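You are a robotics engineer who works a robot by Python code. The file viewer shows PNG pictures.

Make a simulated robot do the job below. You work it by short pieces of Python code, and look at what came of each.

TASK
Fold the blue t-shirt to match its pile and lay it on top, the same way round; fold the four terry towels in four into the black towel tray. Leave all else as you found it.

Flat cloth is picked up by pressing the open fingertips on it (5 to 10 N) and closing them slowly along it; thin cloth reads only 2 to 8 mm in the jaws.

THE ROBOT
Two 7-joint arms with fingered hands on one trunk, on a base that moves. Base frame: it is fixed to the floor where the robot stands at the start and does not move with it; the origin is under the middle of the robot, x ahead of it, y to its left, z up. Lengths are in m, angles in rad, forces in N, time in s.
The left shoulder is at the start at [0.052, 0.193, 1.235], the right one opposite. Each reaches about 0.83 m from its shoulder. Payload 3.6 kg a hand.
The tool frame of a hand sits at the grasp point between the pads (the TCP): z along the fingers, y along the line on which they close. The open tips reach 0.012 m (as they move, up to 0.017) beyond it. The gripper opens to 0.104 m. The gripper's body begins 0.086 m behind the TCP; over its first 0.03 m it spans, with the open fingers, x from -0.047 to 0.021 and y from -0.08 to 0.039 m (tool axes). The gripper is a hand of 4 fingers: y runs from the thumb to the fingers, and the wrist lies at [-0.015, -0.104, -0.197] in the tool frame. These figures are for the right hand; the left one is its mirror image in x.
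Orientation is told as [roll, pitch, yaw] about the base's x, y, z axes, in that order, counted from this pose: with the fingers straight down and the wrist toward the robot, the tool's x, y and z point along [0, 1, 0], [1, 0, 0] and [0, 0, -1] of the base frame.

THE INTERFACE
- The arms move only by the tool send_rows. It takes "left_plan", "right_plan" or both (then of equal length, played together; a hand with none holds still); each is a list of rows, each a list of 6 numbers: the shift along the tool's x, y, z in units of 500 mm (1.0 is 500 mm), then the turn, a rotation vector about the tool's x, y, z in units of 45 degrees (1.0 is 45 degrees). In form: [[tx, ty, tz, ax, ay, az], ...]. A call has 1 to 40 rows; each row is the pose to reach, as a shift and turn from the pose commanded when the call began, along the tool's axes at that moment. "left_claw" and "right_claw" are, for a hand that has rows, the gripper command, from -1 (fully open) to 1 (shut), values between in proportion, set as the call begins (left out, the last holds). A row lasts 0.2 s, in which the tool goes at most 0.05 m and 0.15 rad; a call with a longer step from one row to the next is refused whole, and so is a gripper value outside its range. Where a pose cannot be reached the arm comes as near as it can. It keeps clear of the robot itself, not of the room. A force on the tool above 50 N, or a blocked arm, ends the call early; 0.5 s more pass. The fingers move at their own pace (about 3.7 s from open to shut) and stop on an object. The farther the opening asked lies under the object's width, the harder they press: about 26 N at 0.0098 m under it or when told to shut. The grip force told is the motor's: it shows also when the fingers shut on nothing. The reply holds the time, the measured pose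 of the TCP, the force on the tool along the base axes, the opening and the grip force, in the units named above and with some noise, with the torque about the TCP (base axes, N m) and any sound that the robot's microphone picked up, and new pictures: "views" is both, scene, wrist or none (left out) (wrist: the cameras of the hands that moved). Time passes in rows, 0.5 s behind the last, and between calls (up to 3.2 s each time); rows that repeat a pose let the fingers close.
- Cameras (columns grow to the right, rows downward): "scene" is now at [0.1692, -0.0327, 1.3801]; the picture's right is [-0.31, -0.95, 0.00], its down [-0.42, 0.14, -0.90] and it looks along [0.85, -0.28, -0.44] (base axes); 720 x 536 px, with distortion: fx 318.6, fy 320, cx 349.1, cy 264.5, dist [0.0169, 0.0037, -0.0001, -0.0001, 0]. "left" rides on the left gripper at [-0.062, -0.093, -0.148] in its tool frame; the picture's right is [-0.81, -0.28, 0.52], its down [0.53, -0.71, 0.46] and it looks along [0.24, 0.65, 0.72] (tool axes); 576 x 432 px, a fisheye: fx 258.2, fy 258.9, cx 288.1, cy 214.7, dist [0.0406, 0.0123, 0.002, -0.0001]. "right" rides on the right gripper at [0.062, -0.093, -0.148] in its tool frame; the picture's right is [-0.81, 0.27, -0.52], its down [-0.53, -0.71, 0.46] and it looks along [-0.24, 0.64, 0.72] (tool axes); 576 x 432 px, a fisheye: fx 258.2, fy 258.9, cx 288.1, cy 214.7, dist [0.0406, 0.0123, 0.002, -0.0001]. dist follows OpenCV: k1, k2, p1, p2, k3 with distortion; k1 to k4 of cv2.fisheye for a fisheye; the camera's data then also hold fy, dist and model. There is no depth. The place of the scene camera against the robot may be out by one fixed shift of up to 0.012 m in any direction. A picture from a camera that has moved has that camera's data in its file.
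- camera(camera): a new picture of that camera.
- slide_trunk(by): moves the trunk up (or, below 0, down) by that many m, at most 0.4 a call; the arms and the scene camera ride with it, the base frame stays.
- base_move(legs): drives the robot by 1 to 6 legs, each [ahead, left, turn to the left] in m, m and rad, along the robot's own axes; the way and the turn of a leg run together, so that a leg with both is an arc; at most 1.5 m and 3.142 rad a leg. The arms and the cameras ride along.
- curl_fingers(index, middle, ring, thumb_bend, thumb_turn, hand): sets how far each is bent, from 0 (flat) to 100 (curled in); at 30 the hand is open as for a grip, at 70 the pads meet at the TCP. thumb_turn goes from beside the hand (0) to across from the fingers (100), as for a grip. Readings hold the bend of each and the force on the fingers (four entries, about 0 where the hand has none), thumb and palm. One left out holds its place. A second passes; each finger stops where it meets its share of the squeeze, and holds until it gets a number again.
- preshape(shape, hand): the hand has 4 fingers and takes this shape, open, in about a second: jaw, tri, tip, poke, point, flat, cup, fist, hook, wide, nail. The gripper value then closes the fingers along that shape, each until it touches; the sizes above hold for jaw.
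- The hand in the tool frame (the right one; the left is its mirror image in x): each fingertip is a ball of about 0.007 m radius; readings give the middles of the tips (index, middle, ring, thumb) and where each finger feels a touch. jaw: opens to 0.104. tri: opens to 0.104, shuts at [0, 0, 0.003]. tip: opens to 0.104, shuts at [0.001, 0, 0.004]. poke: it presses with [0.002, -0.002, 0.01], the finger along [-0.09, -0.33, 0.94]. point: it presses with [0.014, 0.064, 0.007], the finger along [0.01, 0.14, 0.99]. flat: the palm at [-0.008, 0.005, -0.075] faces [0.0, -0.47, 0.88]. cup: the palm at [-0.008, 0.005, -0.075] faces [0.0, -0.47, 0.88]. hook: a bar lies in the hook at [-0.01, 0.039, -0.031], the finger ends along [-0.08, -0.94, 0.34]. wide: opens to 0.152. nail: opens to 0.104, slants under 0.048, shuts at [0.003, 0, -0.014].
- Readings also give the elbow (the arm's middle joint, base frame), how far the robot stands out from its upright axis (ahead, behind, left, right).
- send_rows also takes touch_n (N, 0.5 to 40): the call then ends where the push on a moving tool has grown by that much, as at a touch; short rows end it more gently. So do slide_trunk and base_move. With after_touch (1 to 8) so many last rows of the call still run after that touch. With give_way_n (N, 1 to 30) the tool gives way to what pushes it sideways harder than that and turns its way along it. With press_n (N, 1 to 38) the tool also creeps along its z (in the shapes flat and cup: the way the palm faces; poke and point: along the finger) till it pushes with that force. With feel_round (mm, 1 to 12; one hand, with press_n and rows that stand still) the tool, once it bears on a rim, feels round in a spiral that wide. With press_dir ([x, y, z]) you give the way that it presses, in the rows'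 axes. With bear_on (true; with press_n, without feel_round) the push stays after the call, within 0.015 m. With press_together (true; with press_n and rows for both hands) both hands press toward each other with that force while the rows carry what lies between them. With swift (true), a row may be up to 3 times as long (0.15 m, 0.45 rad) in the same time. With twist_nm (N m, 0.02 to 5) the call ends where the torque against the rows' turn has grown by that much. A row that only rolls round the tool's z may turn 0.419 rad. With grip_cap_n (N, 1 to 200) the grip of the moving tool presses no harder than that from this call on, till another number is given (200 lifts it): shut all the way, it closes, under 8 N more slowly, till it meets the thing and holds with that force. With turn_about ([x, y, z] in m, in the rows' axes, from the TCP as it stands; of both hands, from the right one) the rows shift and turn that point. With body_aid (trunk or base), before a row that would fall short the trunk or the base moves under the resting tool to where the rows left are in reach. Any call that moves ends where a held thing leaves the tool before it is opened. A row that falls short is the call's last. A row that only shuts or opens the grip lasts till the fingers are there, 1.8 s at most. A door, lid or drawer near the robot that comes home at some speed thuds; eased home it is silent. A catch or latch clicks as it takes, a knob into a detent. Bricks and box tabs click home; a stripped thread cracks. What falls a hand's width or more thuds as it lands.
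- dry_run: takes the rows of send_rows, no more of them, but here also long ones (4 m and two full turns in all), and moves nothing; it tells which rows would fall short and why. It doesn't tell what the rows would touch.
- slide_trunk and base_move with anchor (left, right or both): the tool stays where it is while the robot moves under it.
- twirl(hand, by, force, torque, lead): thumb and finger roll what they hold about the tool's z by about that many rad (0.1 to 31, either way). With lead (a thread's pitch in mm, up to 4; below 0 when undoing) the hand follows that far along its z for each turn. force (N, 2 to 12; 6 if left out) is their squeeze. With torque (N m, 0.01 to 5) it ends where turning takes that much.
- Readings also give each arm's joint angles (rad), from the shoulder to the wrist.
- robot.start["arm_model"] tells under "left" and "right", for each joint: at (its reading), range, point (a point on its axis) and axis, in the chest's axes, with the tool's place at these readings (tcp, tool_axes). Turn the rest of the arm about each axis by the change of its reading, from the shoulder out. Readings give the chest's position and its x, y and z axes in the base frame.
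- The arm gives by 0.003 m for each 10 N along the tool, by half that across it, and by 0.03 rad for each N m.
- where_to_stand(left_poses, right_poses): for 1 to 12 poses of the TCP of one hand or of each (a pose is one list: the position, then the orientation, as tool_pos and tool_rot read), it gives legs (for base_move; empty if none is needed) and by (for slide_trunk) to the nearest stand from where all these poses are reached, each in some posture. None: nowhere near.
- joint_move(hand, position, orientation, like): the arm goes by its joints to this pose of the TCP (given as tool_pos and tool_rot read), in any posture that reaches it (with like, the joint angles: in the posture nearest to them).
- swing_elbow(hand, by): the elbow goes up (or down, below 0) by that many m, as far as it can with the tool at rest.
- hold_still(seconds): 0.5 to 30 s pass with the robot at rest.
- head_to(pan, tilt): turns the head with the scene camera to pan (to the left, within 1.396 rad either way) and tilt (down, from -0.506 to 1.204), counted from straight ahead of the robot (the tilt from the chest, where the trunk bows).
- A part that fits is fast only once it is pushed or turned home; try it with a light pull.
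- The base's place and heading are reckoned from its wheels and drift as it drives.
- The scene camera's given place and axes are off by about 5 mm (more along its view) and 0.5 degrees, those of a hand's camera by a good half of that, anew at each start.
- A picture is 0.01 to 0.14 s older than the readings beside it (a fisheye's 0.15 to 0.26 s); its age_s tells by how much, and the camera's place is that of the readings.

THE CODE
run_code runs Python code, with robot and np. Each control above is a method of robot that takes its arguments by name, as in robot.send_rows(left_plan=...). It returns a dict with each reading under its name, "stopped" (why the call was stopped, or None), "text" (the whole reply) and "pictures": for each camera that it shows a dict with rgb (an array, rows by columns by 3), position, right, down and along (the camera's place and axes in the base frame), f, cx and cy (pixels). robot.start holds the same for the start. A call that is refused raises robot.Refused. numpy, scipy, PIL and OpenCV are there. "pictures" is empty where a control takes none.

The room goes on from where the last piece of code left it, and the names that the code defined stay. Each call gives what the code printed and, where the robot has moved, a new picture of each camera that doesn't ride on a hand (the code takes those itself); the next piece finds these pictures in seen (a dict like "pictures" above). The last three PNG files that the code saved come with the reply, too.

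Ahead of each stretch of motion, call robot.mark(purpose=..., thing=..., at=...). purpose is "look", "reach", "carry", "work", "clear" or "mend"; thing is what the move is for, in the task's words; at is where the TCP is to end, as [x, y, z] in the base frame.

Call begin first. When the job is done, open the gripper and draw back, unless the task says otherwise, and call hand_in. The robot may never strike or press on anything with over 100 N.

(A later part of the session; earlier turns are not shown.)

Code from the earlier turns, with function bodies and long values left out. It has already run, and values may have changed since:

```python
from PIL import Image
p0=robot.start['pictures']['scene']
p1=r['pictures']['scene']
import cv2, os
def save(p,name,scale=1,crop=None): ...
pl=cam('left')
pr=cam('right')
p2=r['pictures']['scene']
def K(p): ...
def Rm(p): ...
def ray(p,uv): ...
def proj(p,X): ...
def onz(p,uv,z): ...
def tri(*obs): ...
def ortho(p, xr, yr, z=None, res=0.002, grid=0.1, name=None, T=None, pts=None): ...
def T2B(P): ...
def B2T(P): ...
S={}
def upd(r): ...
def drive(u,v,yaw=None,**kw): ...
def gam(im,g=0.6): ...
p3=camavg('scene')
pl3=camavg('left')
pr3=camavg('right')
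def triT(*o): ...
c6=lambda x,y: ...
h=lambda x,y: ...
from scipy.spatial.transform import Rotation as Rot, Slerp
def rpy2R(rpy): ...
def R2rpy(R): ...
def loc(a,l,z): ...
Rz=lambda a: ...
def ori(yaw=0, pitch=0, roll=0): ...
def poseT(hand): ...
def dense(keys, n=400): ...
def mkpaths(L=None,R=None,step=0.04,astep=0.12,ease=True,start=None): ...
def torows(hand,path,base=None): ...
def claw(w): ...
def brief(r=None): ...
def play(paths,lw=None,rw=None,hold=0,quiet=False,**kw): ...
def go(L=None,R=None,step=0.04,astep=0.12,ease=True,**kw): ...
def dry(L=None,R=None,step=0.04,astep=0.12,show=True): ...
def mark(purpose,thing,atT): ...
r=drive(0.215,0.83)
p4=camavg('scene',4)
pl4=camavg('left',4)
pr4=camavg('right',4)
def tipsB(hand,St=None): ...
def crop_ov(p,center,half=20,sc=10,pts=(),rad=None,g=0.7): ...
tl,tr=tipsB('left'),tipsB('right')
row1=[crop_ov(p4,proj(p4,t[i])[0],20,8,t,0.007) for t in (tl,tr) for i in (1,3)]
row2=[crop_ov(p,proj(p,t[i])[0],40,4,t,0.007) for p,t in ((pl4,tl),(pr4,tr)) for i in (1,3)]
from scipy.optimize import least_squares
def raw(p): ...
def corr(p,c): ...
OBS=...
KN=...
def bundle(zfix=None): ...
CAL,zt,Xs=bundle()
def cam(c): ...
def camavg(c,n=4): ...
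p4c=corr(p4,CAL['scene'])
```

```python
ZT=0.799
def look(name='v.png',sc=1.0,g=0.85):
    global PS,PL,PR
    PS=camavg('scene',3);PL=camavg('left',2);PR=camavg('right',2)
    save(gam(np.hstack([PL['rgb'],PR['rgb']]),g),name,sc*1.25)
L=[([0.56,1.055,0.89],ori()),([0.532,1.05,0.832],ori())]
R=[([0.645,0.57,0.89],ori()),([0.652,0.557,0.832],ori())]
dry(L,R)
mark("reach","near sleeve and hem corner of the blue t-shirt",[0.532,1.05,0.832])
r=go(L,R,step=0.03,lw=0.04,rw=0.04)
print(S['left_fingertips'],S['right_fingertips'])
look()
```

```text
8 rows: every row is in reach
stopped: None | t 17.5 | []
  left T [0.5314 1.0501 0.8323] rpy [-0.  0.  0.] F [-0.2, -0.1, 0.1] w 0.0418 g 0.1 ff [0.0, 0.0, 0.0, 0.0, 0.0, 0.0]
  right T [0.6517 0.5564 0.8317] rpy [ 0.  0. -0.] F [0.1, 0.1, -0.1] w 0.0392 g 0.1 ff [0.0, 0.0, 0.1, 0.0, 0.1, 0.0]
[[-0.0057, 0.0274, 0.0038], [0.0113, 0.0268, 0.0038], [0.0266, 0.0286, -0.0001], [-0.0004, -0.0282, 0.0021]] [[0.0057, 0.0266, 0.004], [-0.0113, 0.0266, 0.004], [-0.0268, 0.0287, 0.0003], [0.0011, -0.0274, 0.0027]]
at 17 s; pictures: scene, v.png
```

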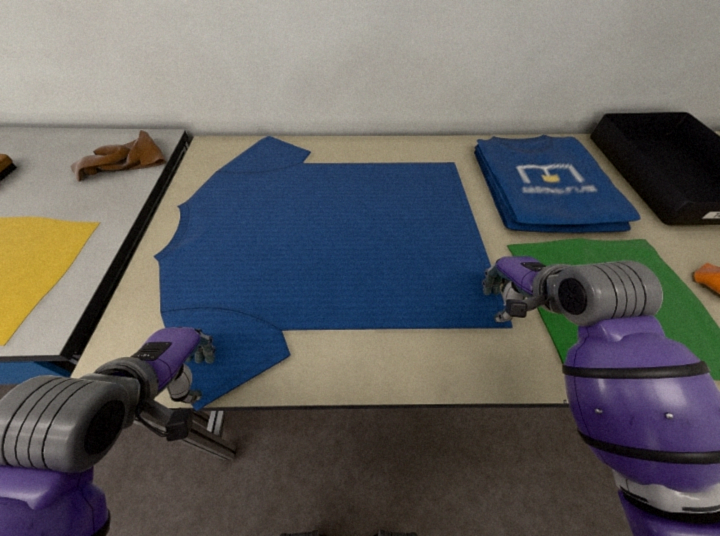

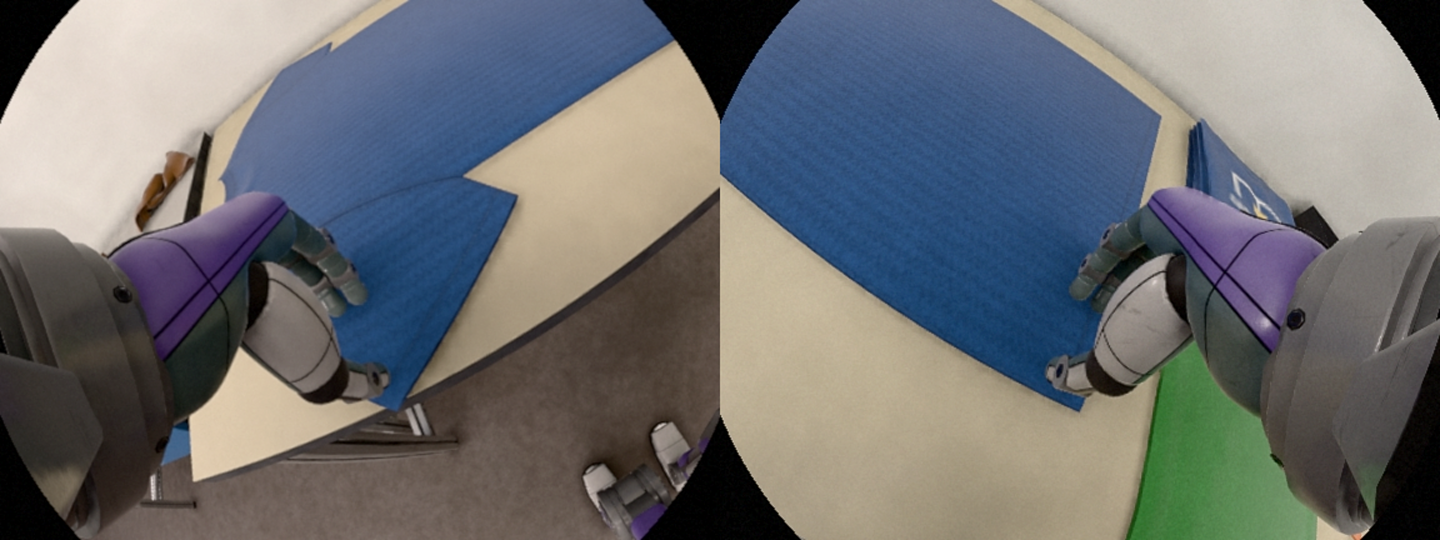

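```python
def still(hands,n,**kw):
    a={hd_+'_plan':[[0.]*6]*n for hd_ in hands}
    r=upd(robot.send_rows(**a,**kw)); brief(r); return r
B=('left','right')
mark("reach","near sleeve and hem corner of the blue t-shirt",[0.532,1.05,0.812])
r=still(B,10,press_n=7)
print(r['text'])
r=still(B,10,press_n=7,left_claw=1,right_claw=1)
print(r['text'])
look()
```

```text
stopped: None | t 20.0 | []
  left T [0.5328 1.0495 0.8136] rpy [-0. -0.  0.] F [0.5, 0.2, 8.1] w 0.0364 g 2.0 ff [0.0, 0.0, 0.0, 0.0, 0.1, 0.0]
  right T [0.6525 0.5567 0.813 ] rpy [ 0.   -0.01 -0.  ] F [0.2, 0.4, 8.1] w 0.0392 g 0.1 ff [0.0, 0.1, 0.0, 0.0, 0.0, 0.0]
time_s: 20.0
left_tool_pos: [0.2301, 1.1543, 0.8136]
left_tool_rot: [-0.004, -0.003, 0.274]
left_force: [0.5, 0.2, 8.1]
left_mean force: [-0.09, 0.06, 2.93]
left_torque: [-0.02, -0.01, 0.01]
left_width: 0.0364
left_gripper_force: 2.0
left_shape: jaw
left_bend: [57.0, 56.0, 59.0, 57.0, 100.0]
left_finger forces: [0.0, 0.0, 0.0, 0.0, 0.1, 0.0]
left_fingertips: [[-0.0056, 0.0235, 0.0045], [0.0111, 0.0254, 0.0024], [0.0262, 0.0217, 0.0], [-0.0006, -0.0237, 0.0021]]
left_joint angles: [-0.15, 0.239, 0.08, 2.377, 0.173, -1.203, 0.141]
left_elbow: [-0.156, 1.095, 0.959]
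right_tool_pos: [0.4782, 0.712, 0.813]
right_tool_rot: [0.0, -0.007, 0.271]
right_force: [0.2, 0.4, 8.1]
right_mean force: [0.44, 0.24, 2.9]
right_torque: [-0.02, -0.03, 0.0]
right_width: 0.0392
right_gripper_force: 0.1
right_shape: jaw
right_bend: [55.0, 55.0, 54.0, 55.0, 100.0]
right_finger forces: [0.0, 0.1, 0.0, 0.0, 0.0, 0.0]
right_fingertips: [[0.0057, 0.0266, 0.004], [-0.0113, 0.0266, 0.004], [-0.0268, 0.0287, 0.0003], [0.0011, -0.0274, 0.0027]]
right_joint angles: [0.284, 0.328, 0.063, 2.005, 0.305, -1.258, 0.075]
right_elbow: [0.113, 0.583, 0.939]
left joints allow a turn about the tool's z of: [4.887, -0.349]
right joints allow a turn about the tool's z of: [3.84, -3.665]
trunk travel left (down, up): [-0.463, 0.073]
robot x, y, heading: [-0.0127, 0.8503, 0.26]
stands out: [0.5, 0.26, 0.33, 0.36]
chest position: [0.0166, 0.8627, 1.2428]
chest axes: [[0.8995, 0.2392, -0.3656], [-0.257, 0.9664, -0.0001], [0.3533, 0.094, 0.9308]]
head pan, tilt: [-0.002, 0.92]
stopped: None | t 24.1 | []
  left T [0.5326 1.0508 0.814 ] rpy [-0. -0.  0.] F [-1.0, 1.3, 7.3] w 0.0047 g 26.2 ff [0.1, 0.1, 0.0, 0.1, 0.1, 0.1]
  right T [0.6522 0.5572 0.8134] rpy [ 0.   -0.01 -0.  ] F [1.6, 0.1, 5.6] w 0.0 g 25.8 ff [0.0, 0.1, 0.0, 0.0, 0.0, 0.0]
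time_s: 24.1
left_tool_pos: [0.2296, 1.1555, 0.814]
left_tool_rot: [-0.004, -0.005, 0.274]
left_force: [-1.0, 1.3, 7.3]
left_mean force: [-0.4, 0.71, 6.81]
left_torque: [-0.02, -0.1, 0.0]
left_width: 0.0047
left_gripper_force: 26.2
left_shape: jaw
left_bend: [66.0, 72.0, 71.0, 69.0, 100.0]
left_finger forces: [0.1, 0.1, 0.0, 0.1, 0.1, 0.1]
left_fingertips: [[-0.0039, 0.012, 0.0034], [0.0101, 0.0043, 0.0012], [0.0271, 0.0039, 0.0001], [-0.0045, -0.0026, -0.0008]]
left_joint angles: [-0.152, 0.241, 0.084, 2.379, 0.175, -1.201, 0.141]
left_elbow: [-0.157, 1.095, 0.959]
right_tool_pos: [0.4778, 0.7124, 0.8134]
right_tool_rot: [0.002, -0.007, 0.272]
right_force: [1.6, 0.1, 5.6]
right_mean force: [-0.16, -0.08, 6.89]
right_torque: [-0.02, 0.03, 0.0]
right_width: 0.0
right_gripper_force: 25.8
right_shape: jaw
right_bend: [69.0, 71.0, 72.0, 70.0, 100.0]
right_finger forces: [0.0, 0.1, 0.0, 0.0, 0.0, 0.0]
right_fingertips: [[0.0062, 0.0051, 0.0045], [-0.0112, 0.0039, 0.0039], [-0.0263, 0.0002, 0.0004], [0.0002, -0.009, 0.0035]]
right_joint angles: [0.284, 0.328, 0.061, 2.007, 0.305, -1.262, 0.077]
right_elbow: [0.113, 0.583, 0.939]
left joints allow a turn about the tool's z of: [4.887, -0.349]
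right joints allow a turn about the tool's z of: [3.84, -3.665]
trunk travel left (down, up): [-0.463, 0.073]
robot x, y, heading: [-0.0127, 0.8503, 0.26]
stands out: [0.49, 0.26, 0.33, 0.36]
chest position: [0.0167, 0.8627, 1.2427]
chest axes: [[0.8994, 0.2393, -0.3658], [-0.2571, 0.9664, -0.0001], [0.3535, 0.0941, 0.9307]]
head pan, tilt: [-0.002, 0.92]
at 24 s; pictures: scene, v.png
```

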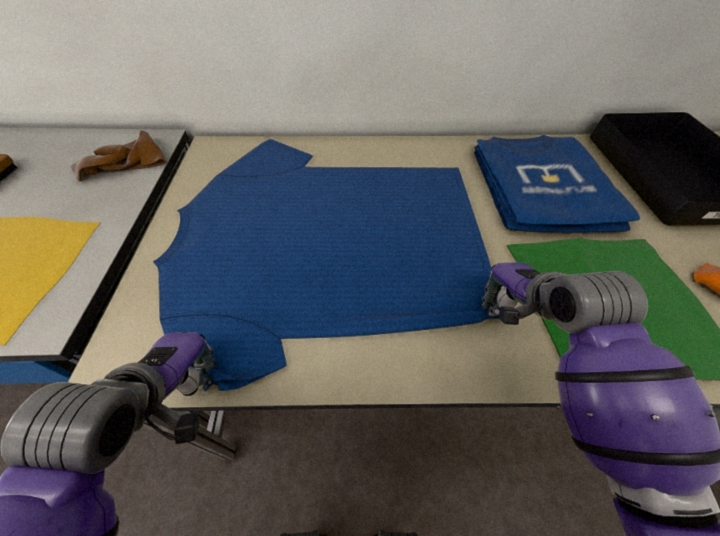

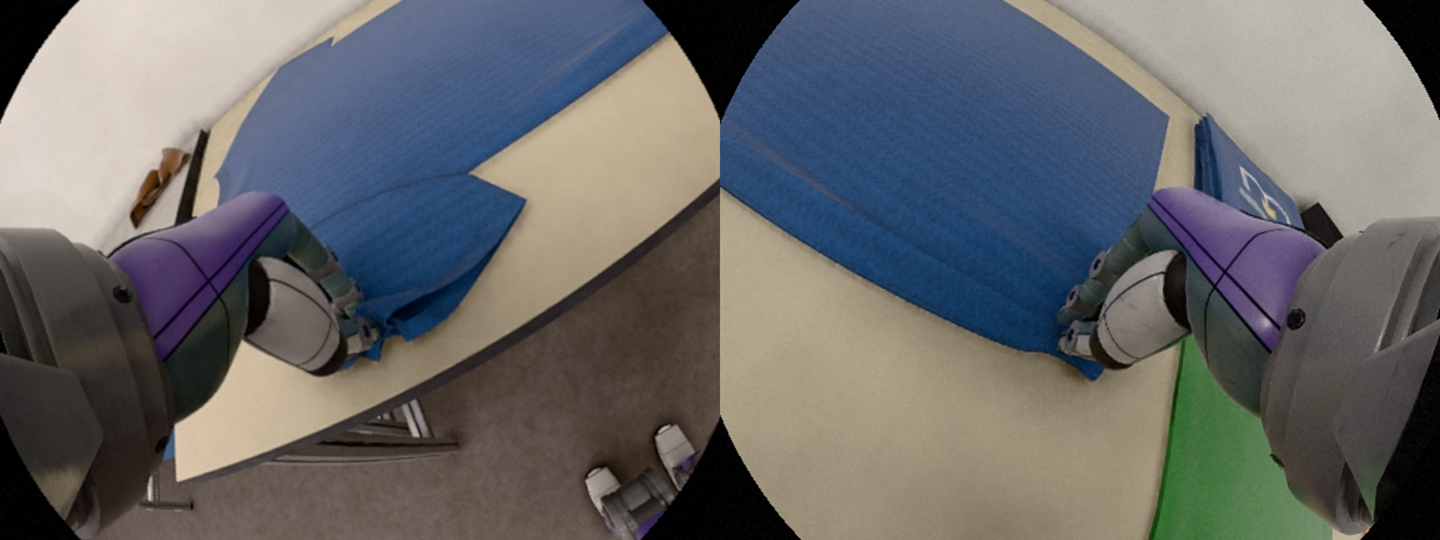

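```python
def zoomtcp(name='z.png',half=70,sc=5,g=0.7):
    ims=[crop_ov(p,proj(p,np.array(S[hd_+'_tool_pos']))[0],half,sc,g=g) for p,hd_ in ((PL,'left'),(PR,'right'))]
    Image.fromarray(np.hstack(ims)).save(name)
zoomtcp()
ortho(PS,(0.45,1.3),(0.4,1.35),z=ZT+0.002,T=T2B,name='o.png',res=0.0009,grid=0.05);
save(gam(PS['rgb'],0.7),'s.png',8,crop=(440,260,560,350))
```

```text
at 24 s; pictures: z.png, o.png, s.png
```

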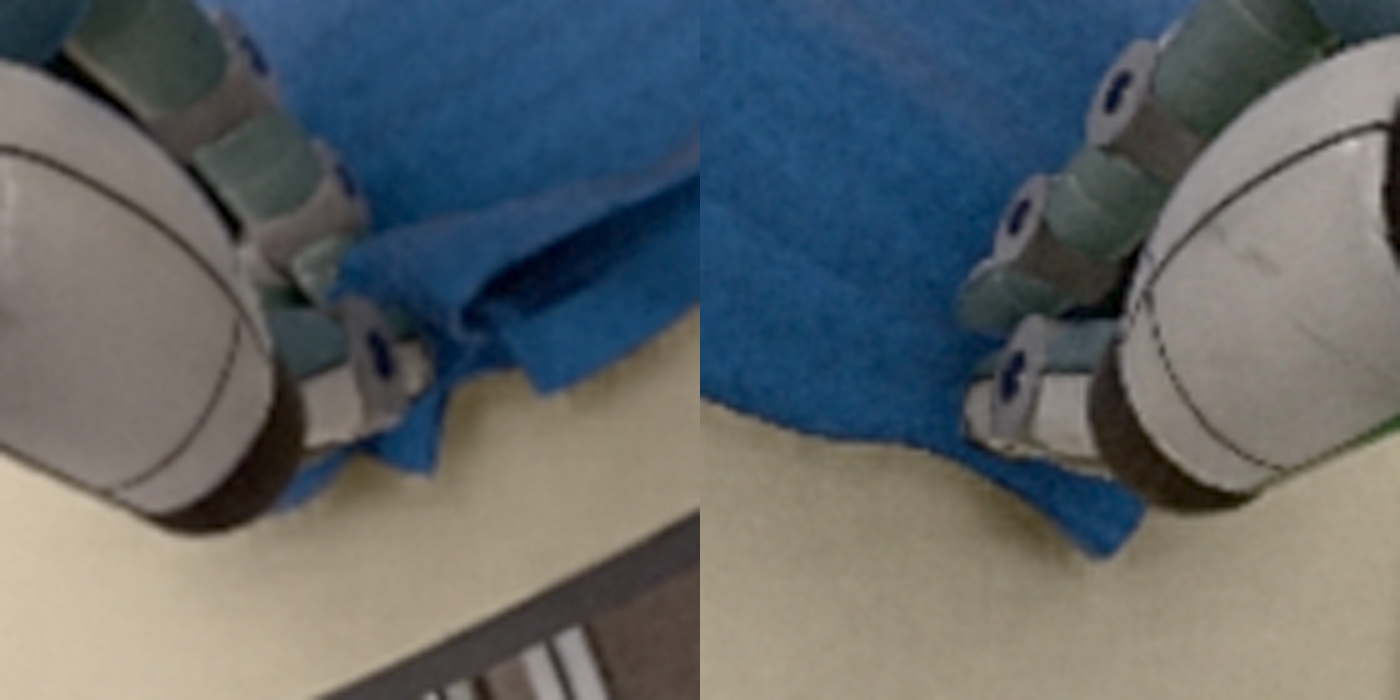

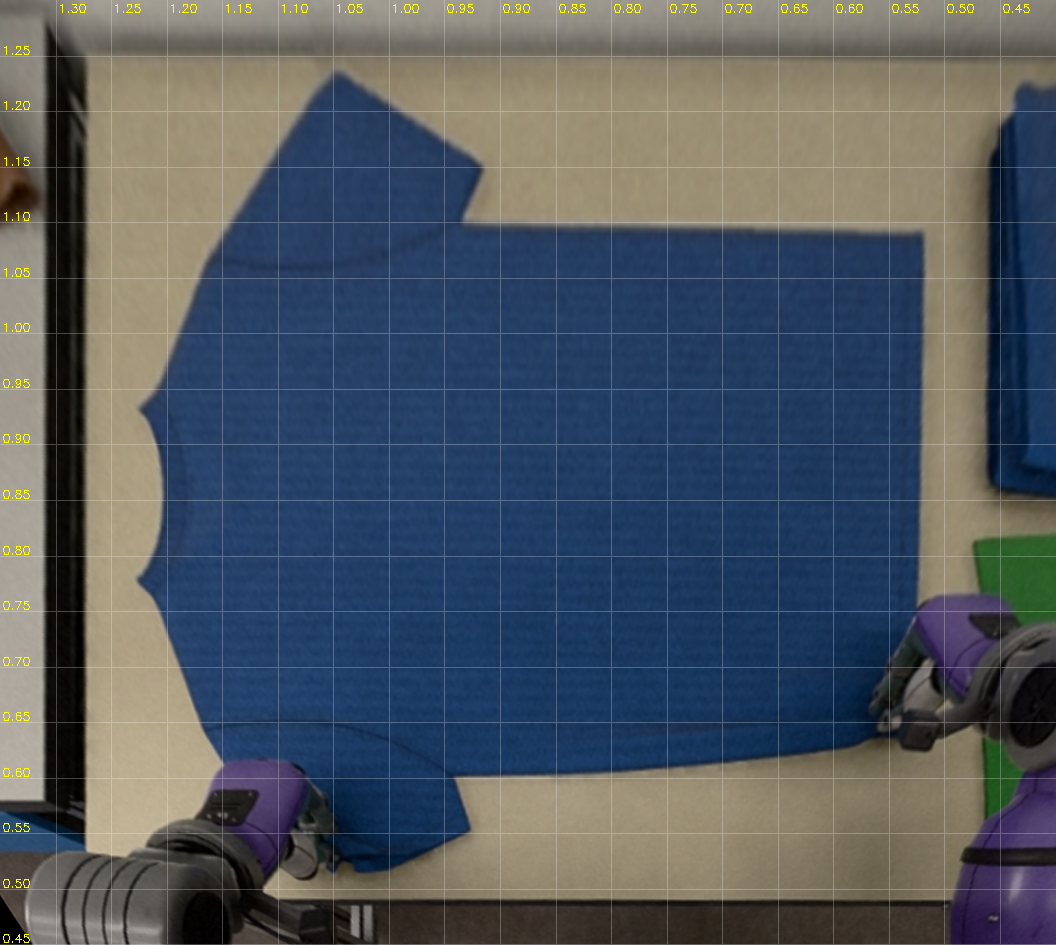

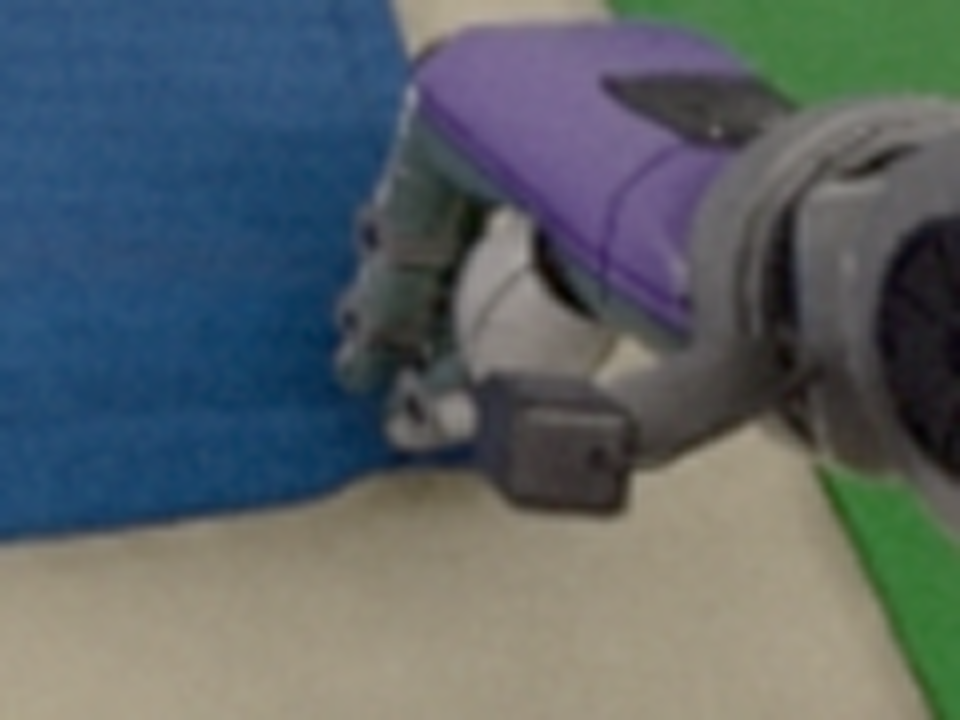

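```python
mark("work","fold the near side of the blue t-shirt over",[0.88,1.05,0.83])
r=go([([0.538,1.05,0.85],ori()),([0.56,1.05,0.895],ori())],[([0.654,0.557,0.83],ori()),([0.66,0.557,0.845],ori())],step=0.015)
look(); zoomtcp()
```

```text
stopped: None | t 26.0 | []
  left T [0.5613 1.0493 0.8907] rpy [0.   0.01 0.  ] F [0.0, -0.2, -0.2] w 0.0043 g 25.9 ff [0.0, 0.1, 0.1, 0.0, 0.1, 0.0]
  right T [0.6602 0.557  0.8419] rpy [ 0.    0.01 -0.  ] F [0.3, 0.6, -0.4] w 0.0 g 25.8 ff [0.0, 0.0, 0.0, 0.0, 0.0, 0.1]
at 26 s; pictures: scene, v.png, z.png
```

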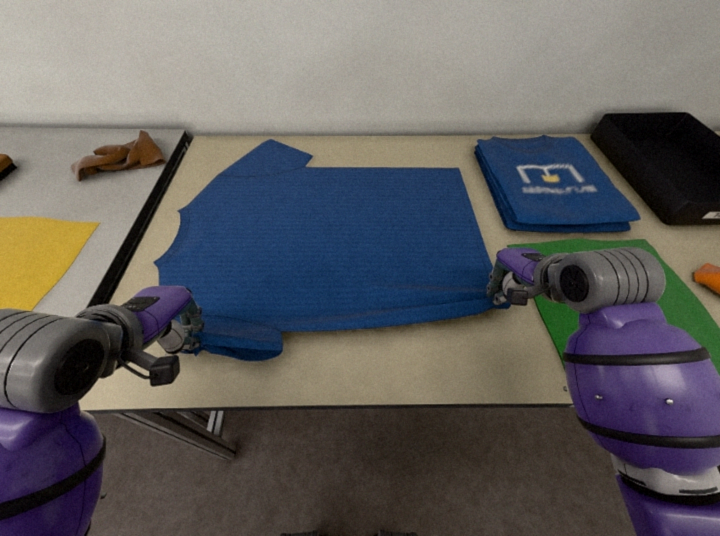

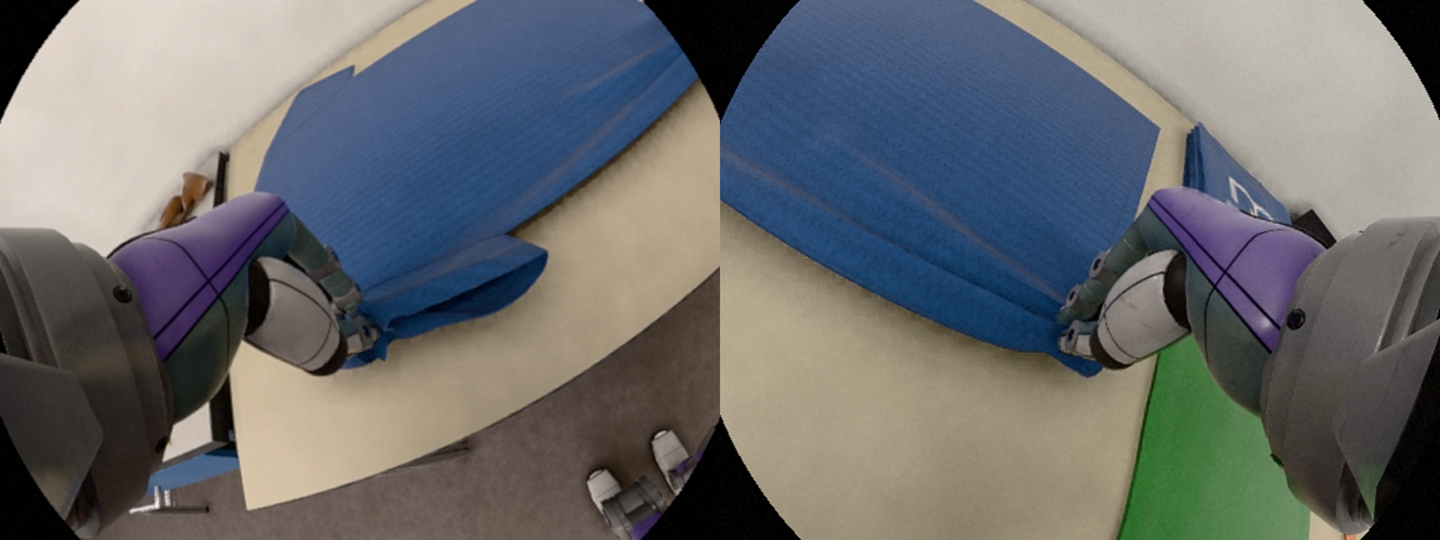

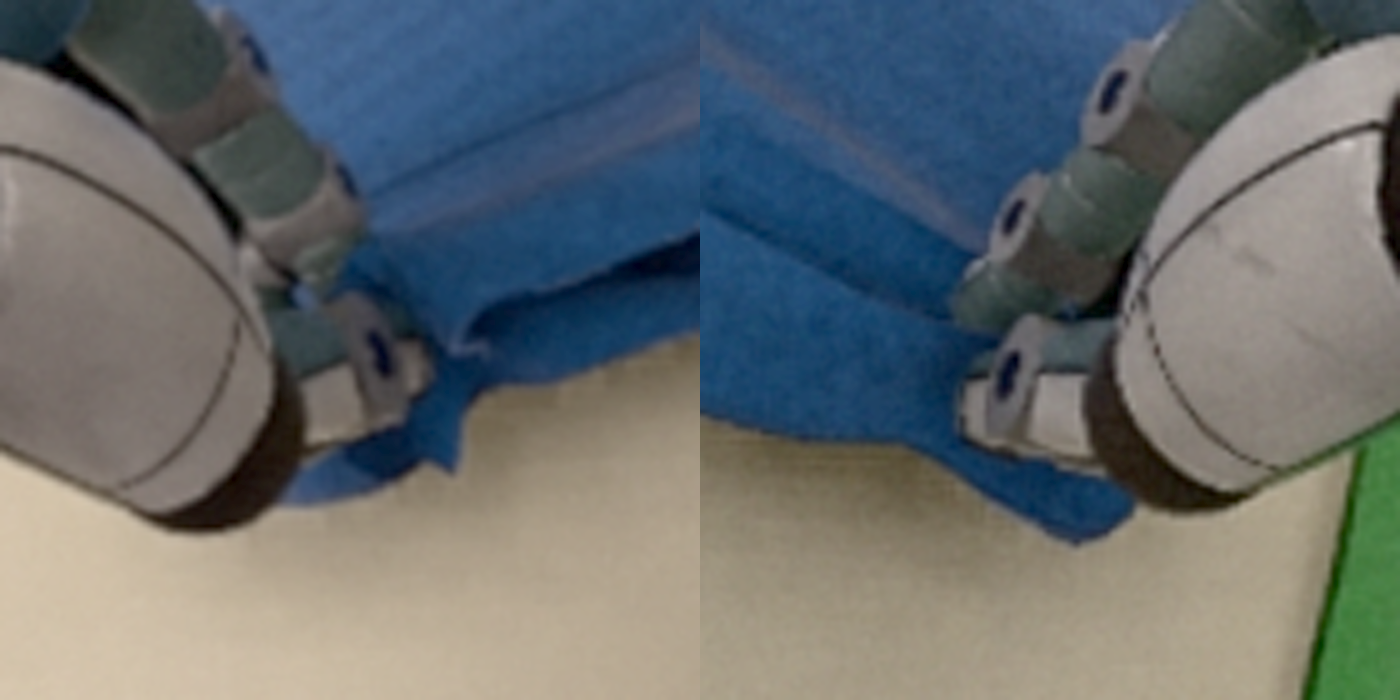

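```python
L=[([0.62,1.05,0.94],ori(0,0.1)),([0.71,1.05,0.96],ori(0,0.2)),([0.82,1.05,0.925],ori(0,0.3)),([0.885,1.05,0.84],ori(0,0.3))]
R=[([0.678,0.557,0.858],ori(0,0.15)),([0.707,0.557,0.864],ori(0,0.35)),([0.742,0.557,0.853],ori(0,0.55)),([0.762,0.557,0.833],ori(0,0.7))]
t=dry(L,R,step=0.022)
if 'every row' in t:
    r=go(L,R,step=0.022)
    look(); zoomtcp()
    ortho(PS,(0.45,1.3),(0.4,1.35),z=ZT+0.005,T=T2B,name='o.png',res=0.0009,grid=0.05);
```

```text
19 rows: every row is in reach
stopped: None | t 30.5 | []
  left T [0.883  1.0486 0.8417] rpy [-0.   0.3 -0. ] F [-0.1, 0.2, -0.5] w 0.0043 g 26.0 ff [0.0, 0.0, 0.0, 0.1, 0.1, 0.0]
  right T [0.7615 0.5574 0.833 ] rpy [-0.01  0.7   0.  ] F [0.0, 0.8, 0.3] w 0.0 g 25.6 ff [0.1, 0.0, 0.1, 0.1, 0.0, 0.1]
at 33 s; pictures: scene, v.png, z.png, o.png
```

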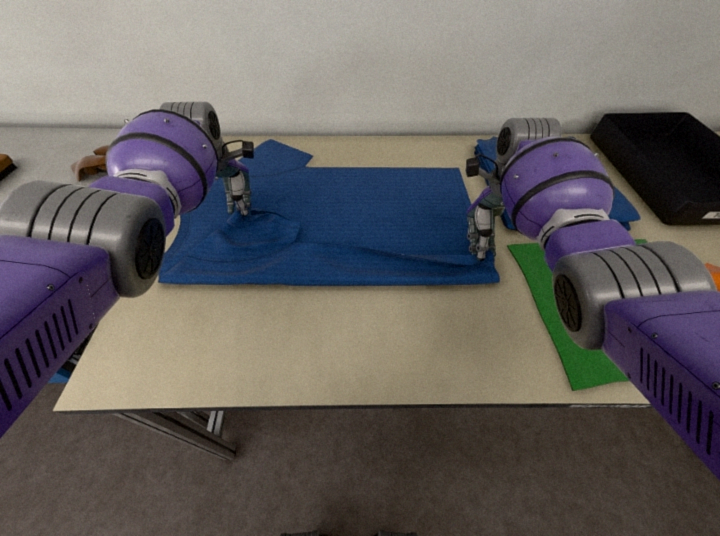

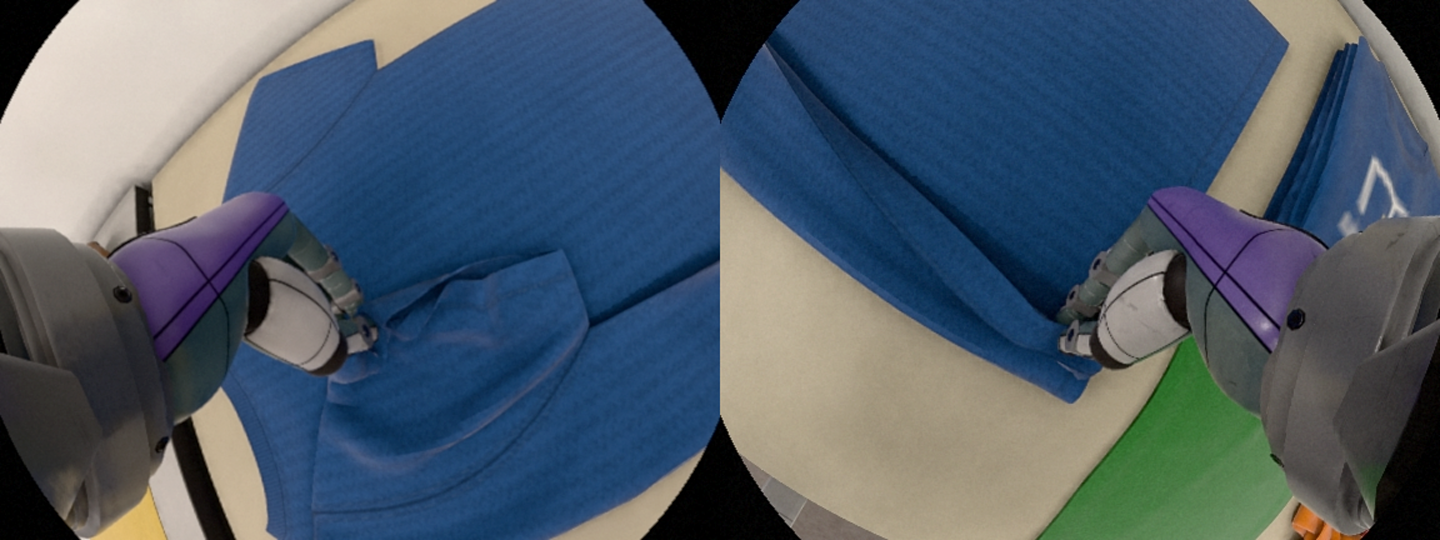

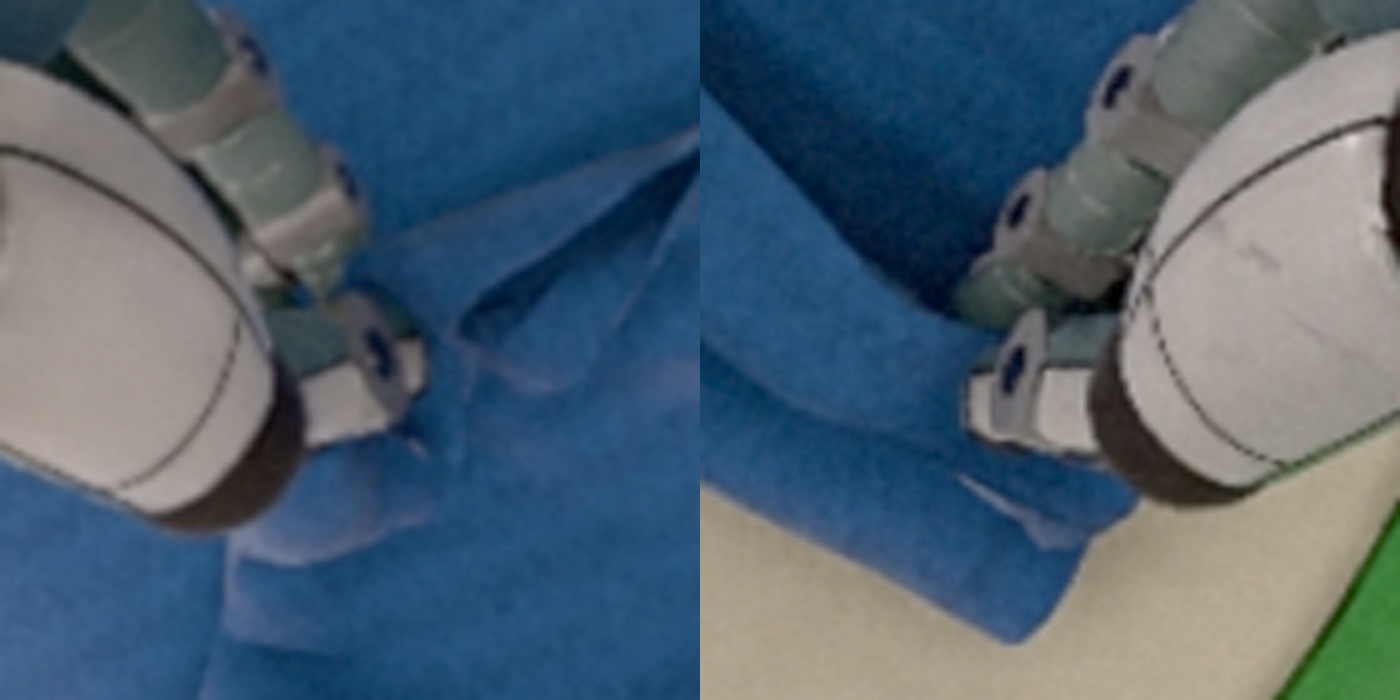

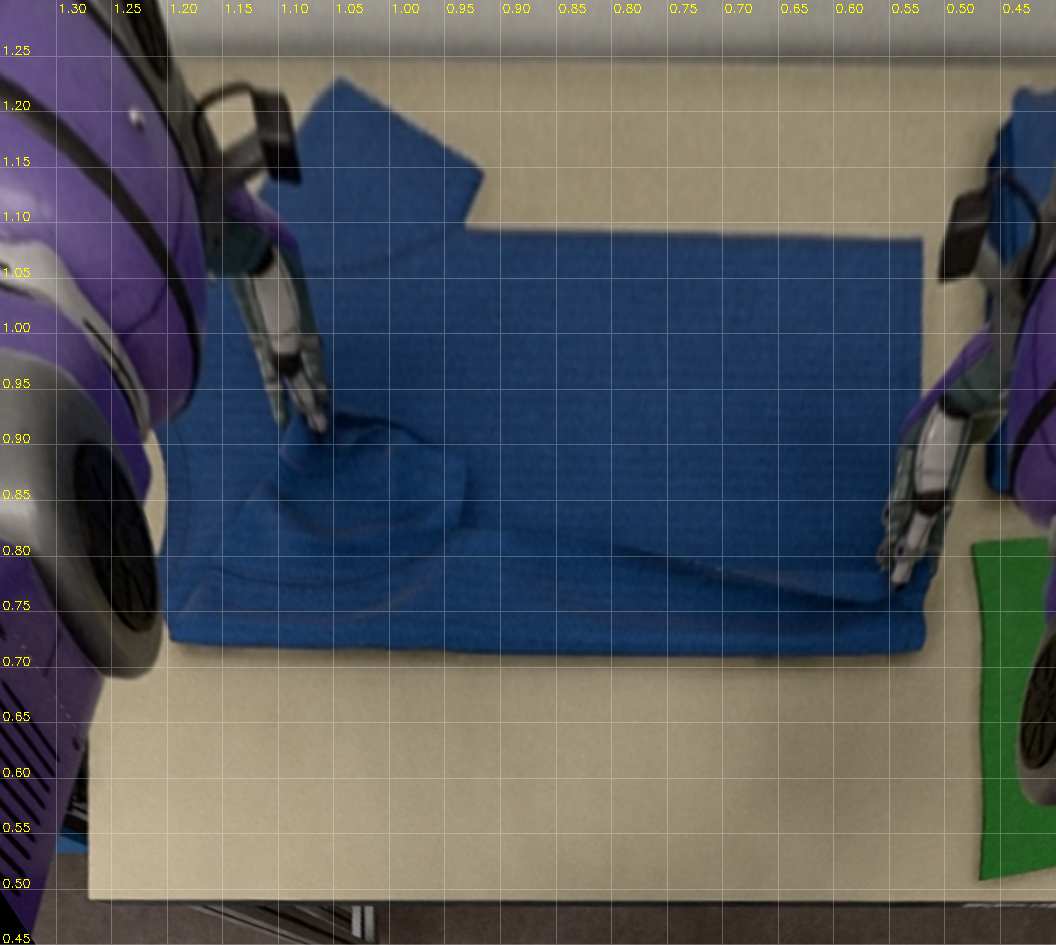

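```python
mark("clear","the blue t-shirt",[0.915,1.05,0.87])
pL,RL=poseT('left');pR,RR=poseT('right')
pa=mkpaths([([0.905,1.05,0.842],ori(0,0.25)),([0.92,1.05,0.87],ori(0,0.1))],[([0.80,0.557,0.828],ori(0,0.55)),([0.835,0.557,0.86],ori(0,0.35))],step=0.012)
pa={'left':[(pL,RL)]*4+pa['left'],'right':[(pR,RR)]*4+pa['right']}
r=play(pa,lw=0.035,rw=0.035)
look(); zoomtcp(half=100,sc=3.5) if False else None
ortho(PS,(0.45,1.3),(0.4,1.35),z=ZT+0.005,T=T2B,name='o.png',res=0.0009,grid=0.05);
```

```text
stopped: None | t 36.5 | ['left hand out of reach, approached as far as the arm can: row 7 (row 7: the arm is stretched; short by 0.008 m and 0.017 rad)']
  left T [0.8914 1.0491 0.8424] rpy [-0.    0.28 -0.  ] F [0.1, 0.5, -0.3] w 0.0335 g 0.0 ff [0.1, 0.0, 0.1, 0.0, 0.0, 0.0]
  right T [0.7889 0.5566 0.828 ] rpy [ 0.   0.6 -0. ] F [0.2, 0.0, 0.0] w 0.0367 g 0.1 ff [0.0, 0.0, 0.0, 0.1, 0.1, 0.1]
at 37 s; pictures: scene, v.png, o.png
```

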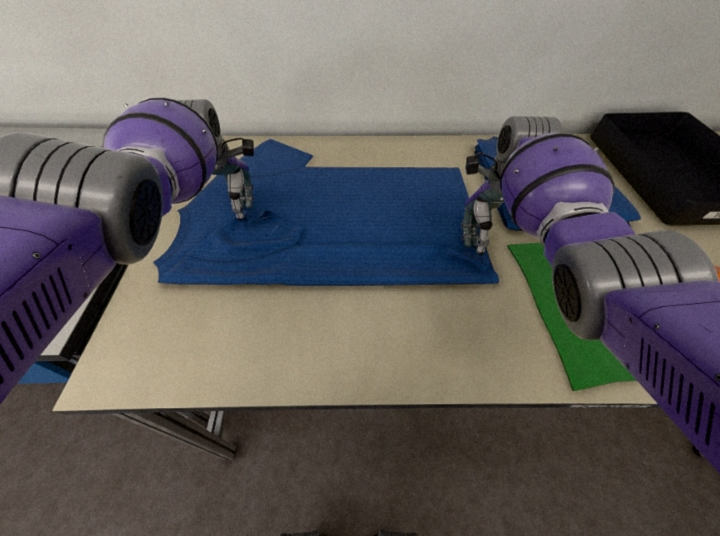

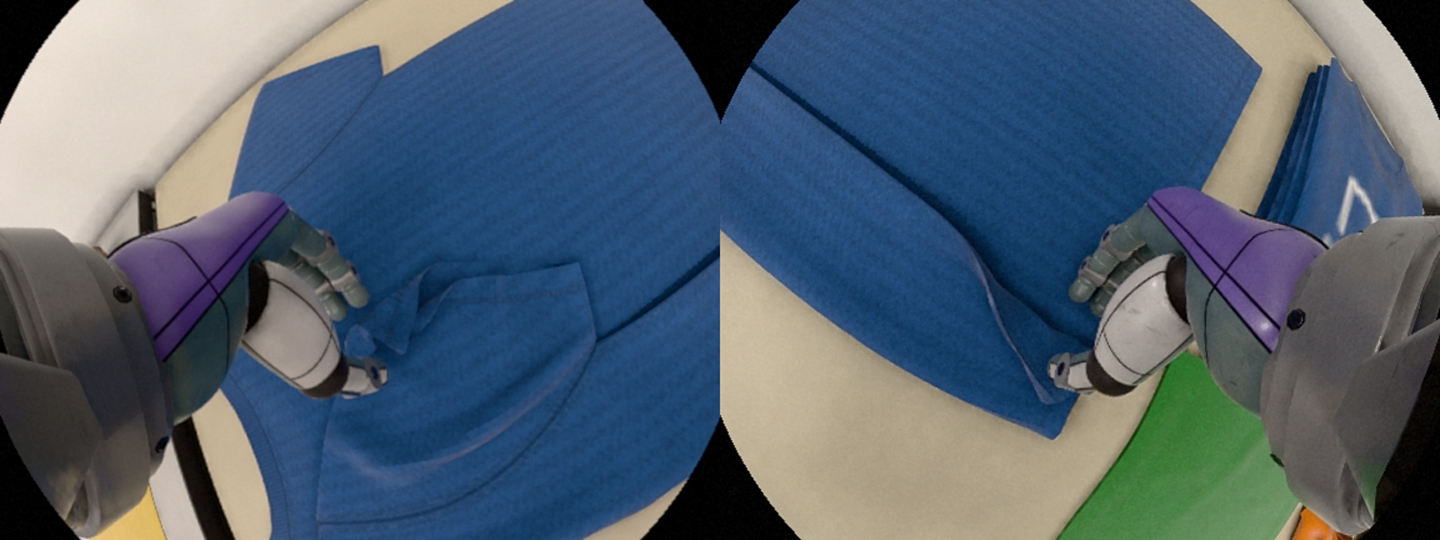

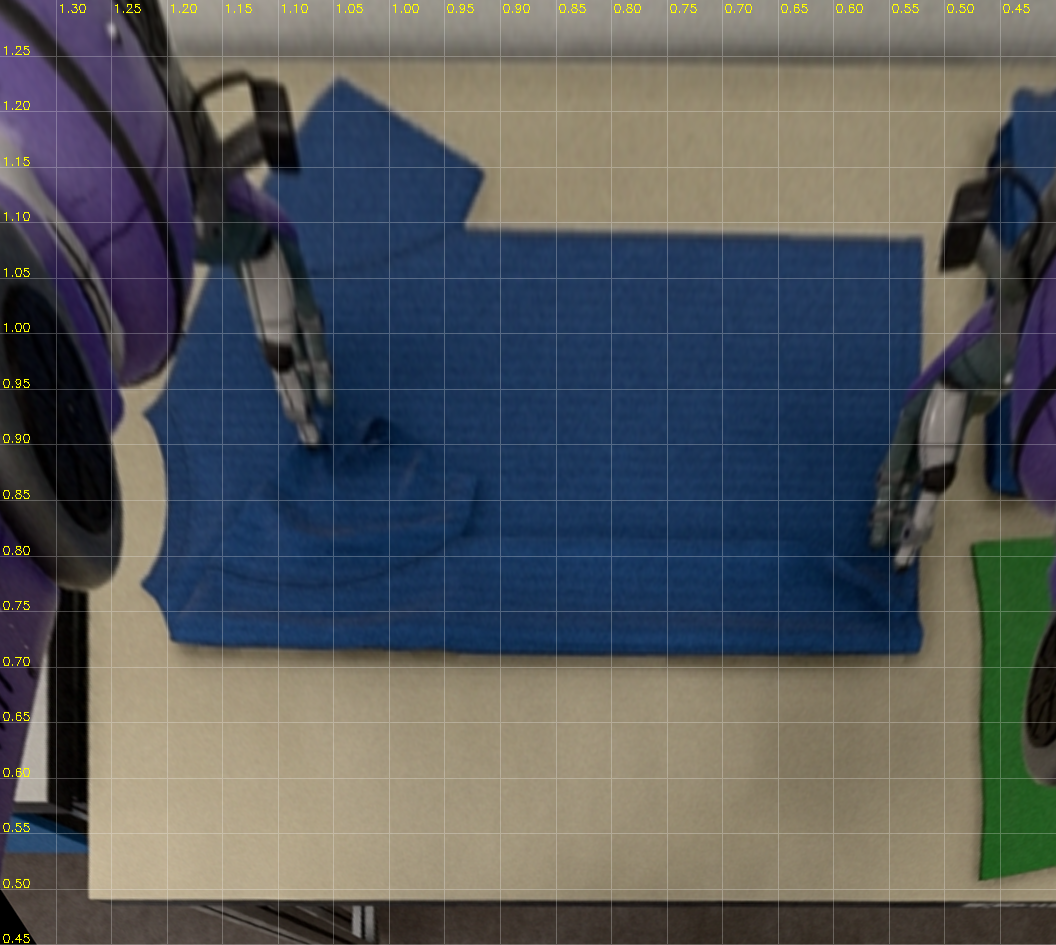

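```python
zoomtcp(half=100,sc=3.5)
save(gam(PS['rgb'],0.6),'s.png',10,crop=(420,215,530,300))
print(B2T(tipsB('right')),B2T(tipsB('left')))
```

```text
[[0.8076 0.5619 0.8114]
 [0.8068 0.5451 0.8111]
 [0.8091 0.5283 0.8141]
 [0.7657 0.5573 0.8405]] [[0.9145 1.0429 0.8316]
 [0.9145 1.0597 0.8317]
 [0.9152 1.0767 0.836 ]
 [0.8658 1.0488 0.8465]]
at 37 s; pictures: z.png, s.png
```

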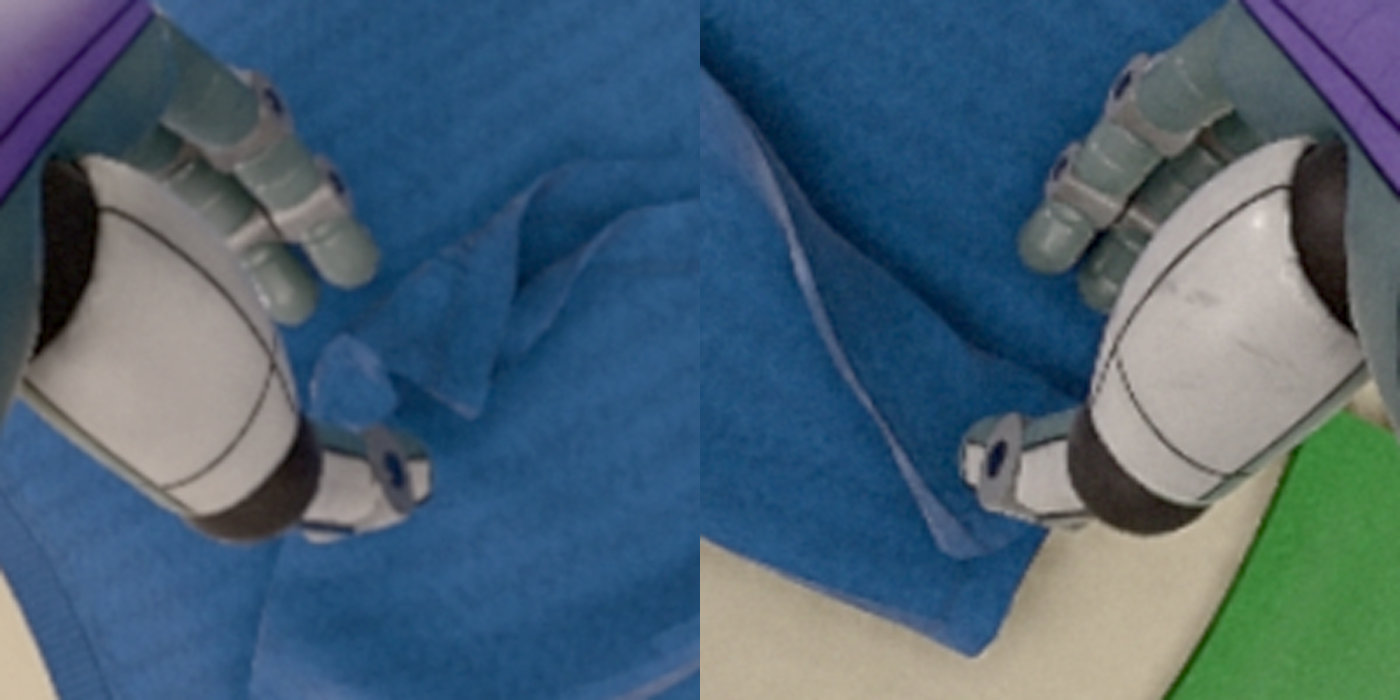

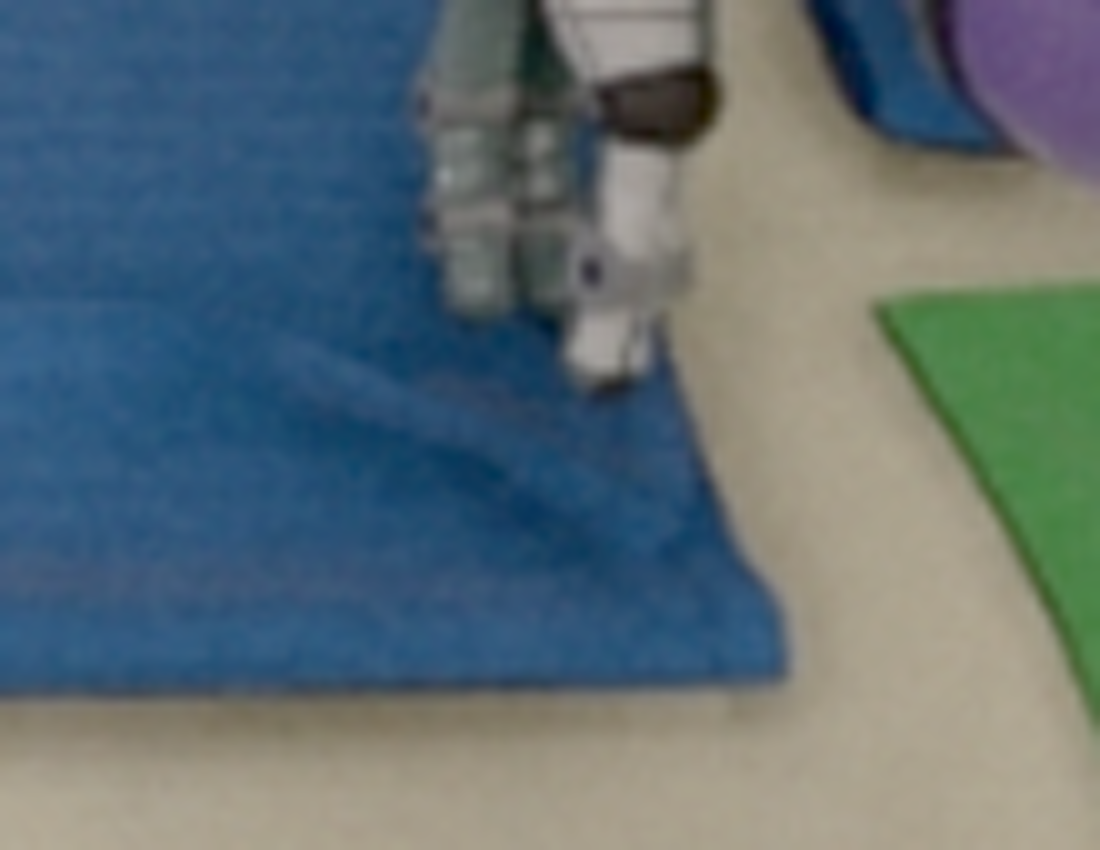

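```python
def zpix(hand,x,y,half,sc):
    p=PL if hand=='left' else PR
    c=np.round(proj(p,np.array(S[hand+'_tool_pos']))[0])
    if hand=='right': x-=2*half*sc
    return c-half+(np.array([x,y])+0.5)/sc-0.5
print(triT((PS,(486,269)),(PR,zpix('right',962,555,100,3.5))))
print(triT((PS,(498.3,282.3)),(PR,zpix('right',978,655,100,3.5))))
print(B2T(onz(PR,[zpix('right',*q,100,3.5) for q in ((962,555),(870,410),(795,250),(720,100),(1080,400),(970,345))],0.82)))
```

```text
(array([0.738 , 0.5445, 0.8153]), [[0.1, 0.0], [-0.0, -0.2]])
(array([0.713 , 0.523 , 0.8049]), [[0.4, -0.0], [-0.5, -0.5]])
[[0.7394 0.5463 0.82  ]
 [0.7583 0.5806 0.82  ]
 [0.7788 0.6109 0.82  ]
 [0.796  0.6397 0.82  ]
 [0.7823 0.542  0.82  ]
 [0.7807 0.5697 0.82  ]]
at 37 s; pictures: none, as the robot has not moved
```

```python
mark("mend","curled hem corner of the blue t-shirt",[0.87,0.55,0.88])
R=[([0.772,0.575,0.845],ori(0,0.15)),([0.76,0.587,0.829],ori(0,-0.15)),([0.785,0.578,0.825],ori(0,-0.15)),([0.85,0.553,0.826],ori(0,-0.15)),([0.865,0.55,0.885],ori(0,0))]
L=[([0.885,1.05,0.86],ori(0,0.2)),([0.88,1.05,0.875],ori(0,0.1)),([0.88,1.05,0.88],ori(0,0.05)),([0.88,1.05,0.885],ori(0,0)),([0.88,1.05,0.89],ori(0,0))]
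t=dry(L,R,step=0.015)
if 'every row' in t:
    r=go(L,R,step=0.015)
    look()
    ortho(PS,(0.45,1.3),(0.4,1.35),z=ZT+0.005,T=T2B,name='o.png',res=0.0009,grid=0.05);
```

```text
18 rows: every row is in reach
stopped: None | t 40.5 | []
  left T [0.8801 1.0502 0.8896] rpy [ 0. -0.  0.] F [-0.1, -0.2, -0.1] w 0.0335 g 0.0 ff [0.1, 0.0, 0.1, 0.0, 0.0, 0.0]
  right T [0.8652 0.5501 0.8854] rpy [-0.  0.  0.] F [0.6, 0.4, -0.3] w 0.0367 g 0.1 ff [0.0, 0.0, 0.0, 0.0, 0.1, 0.0]
at 41 s; pictures: scene, v.png, o.png
```

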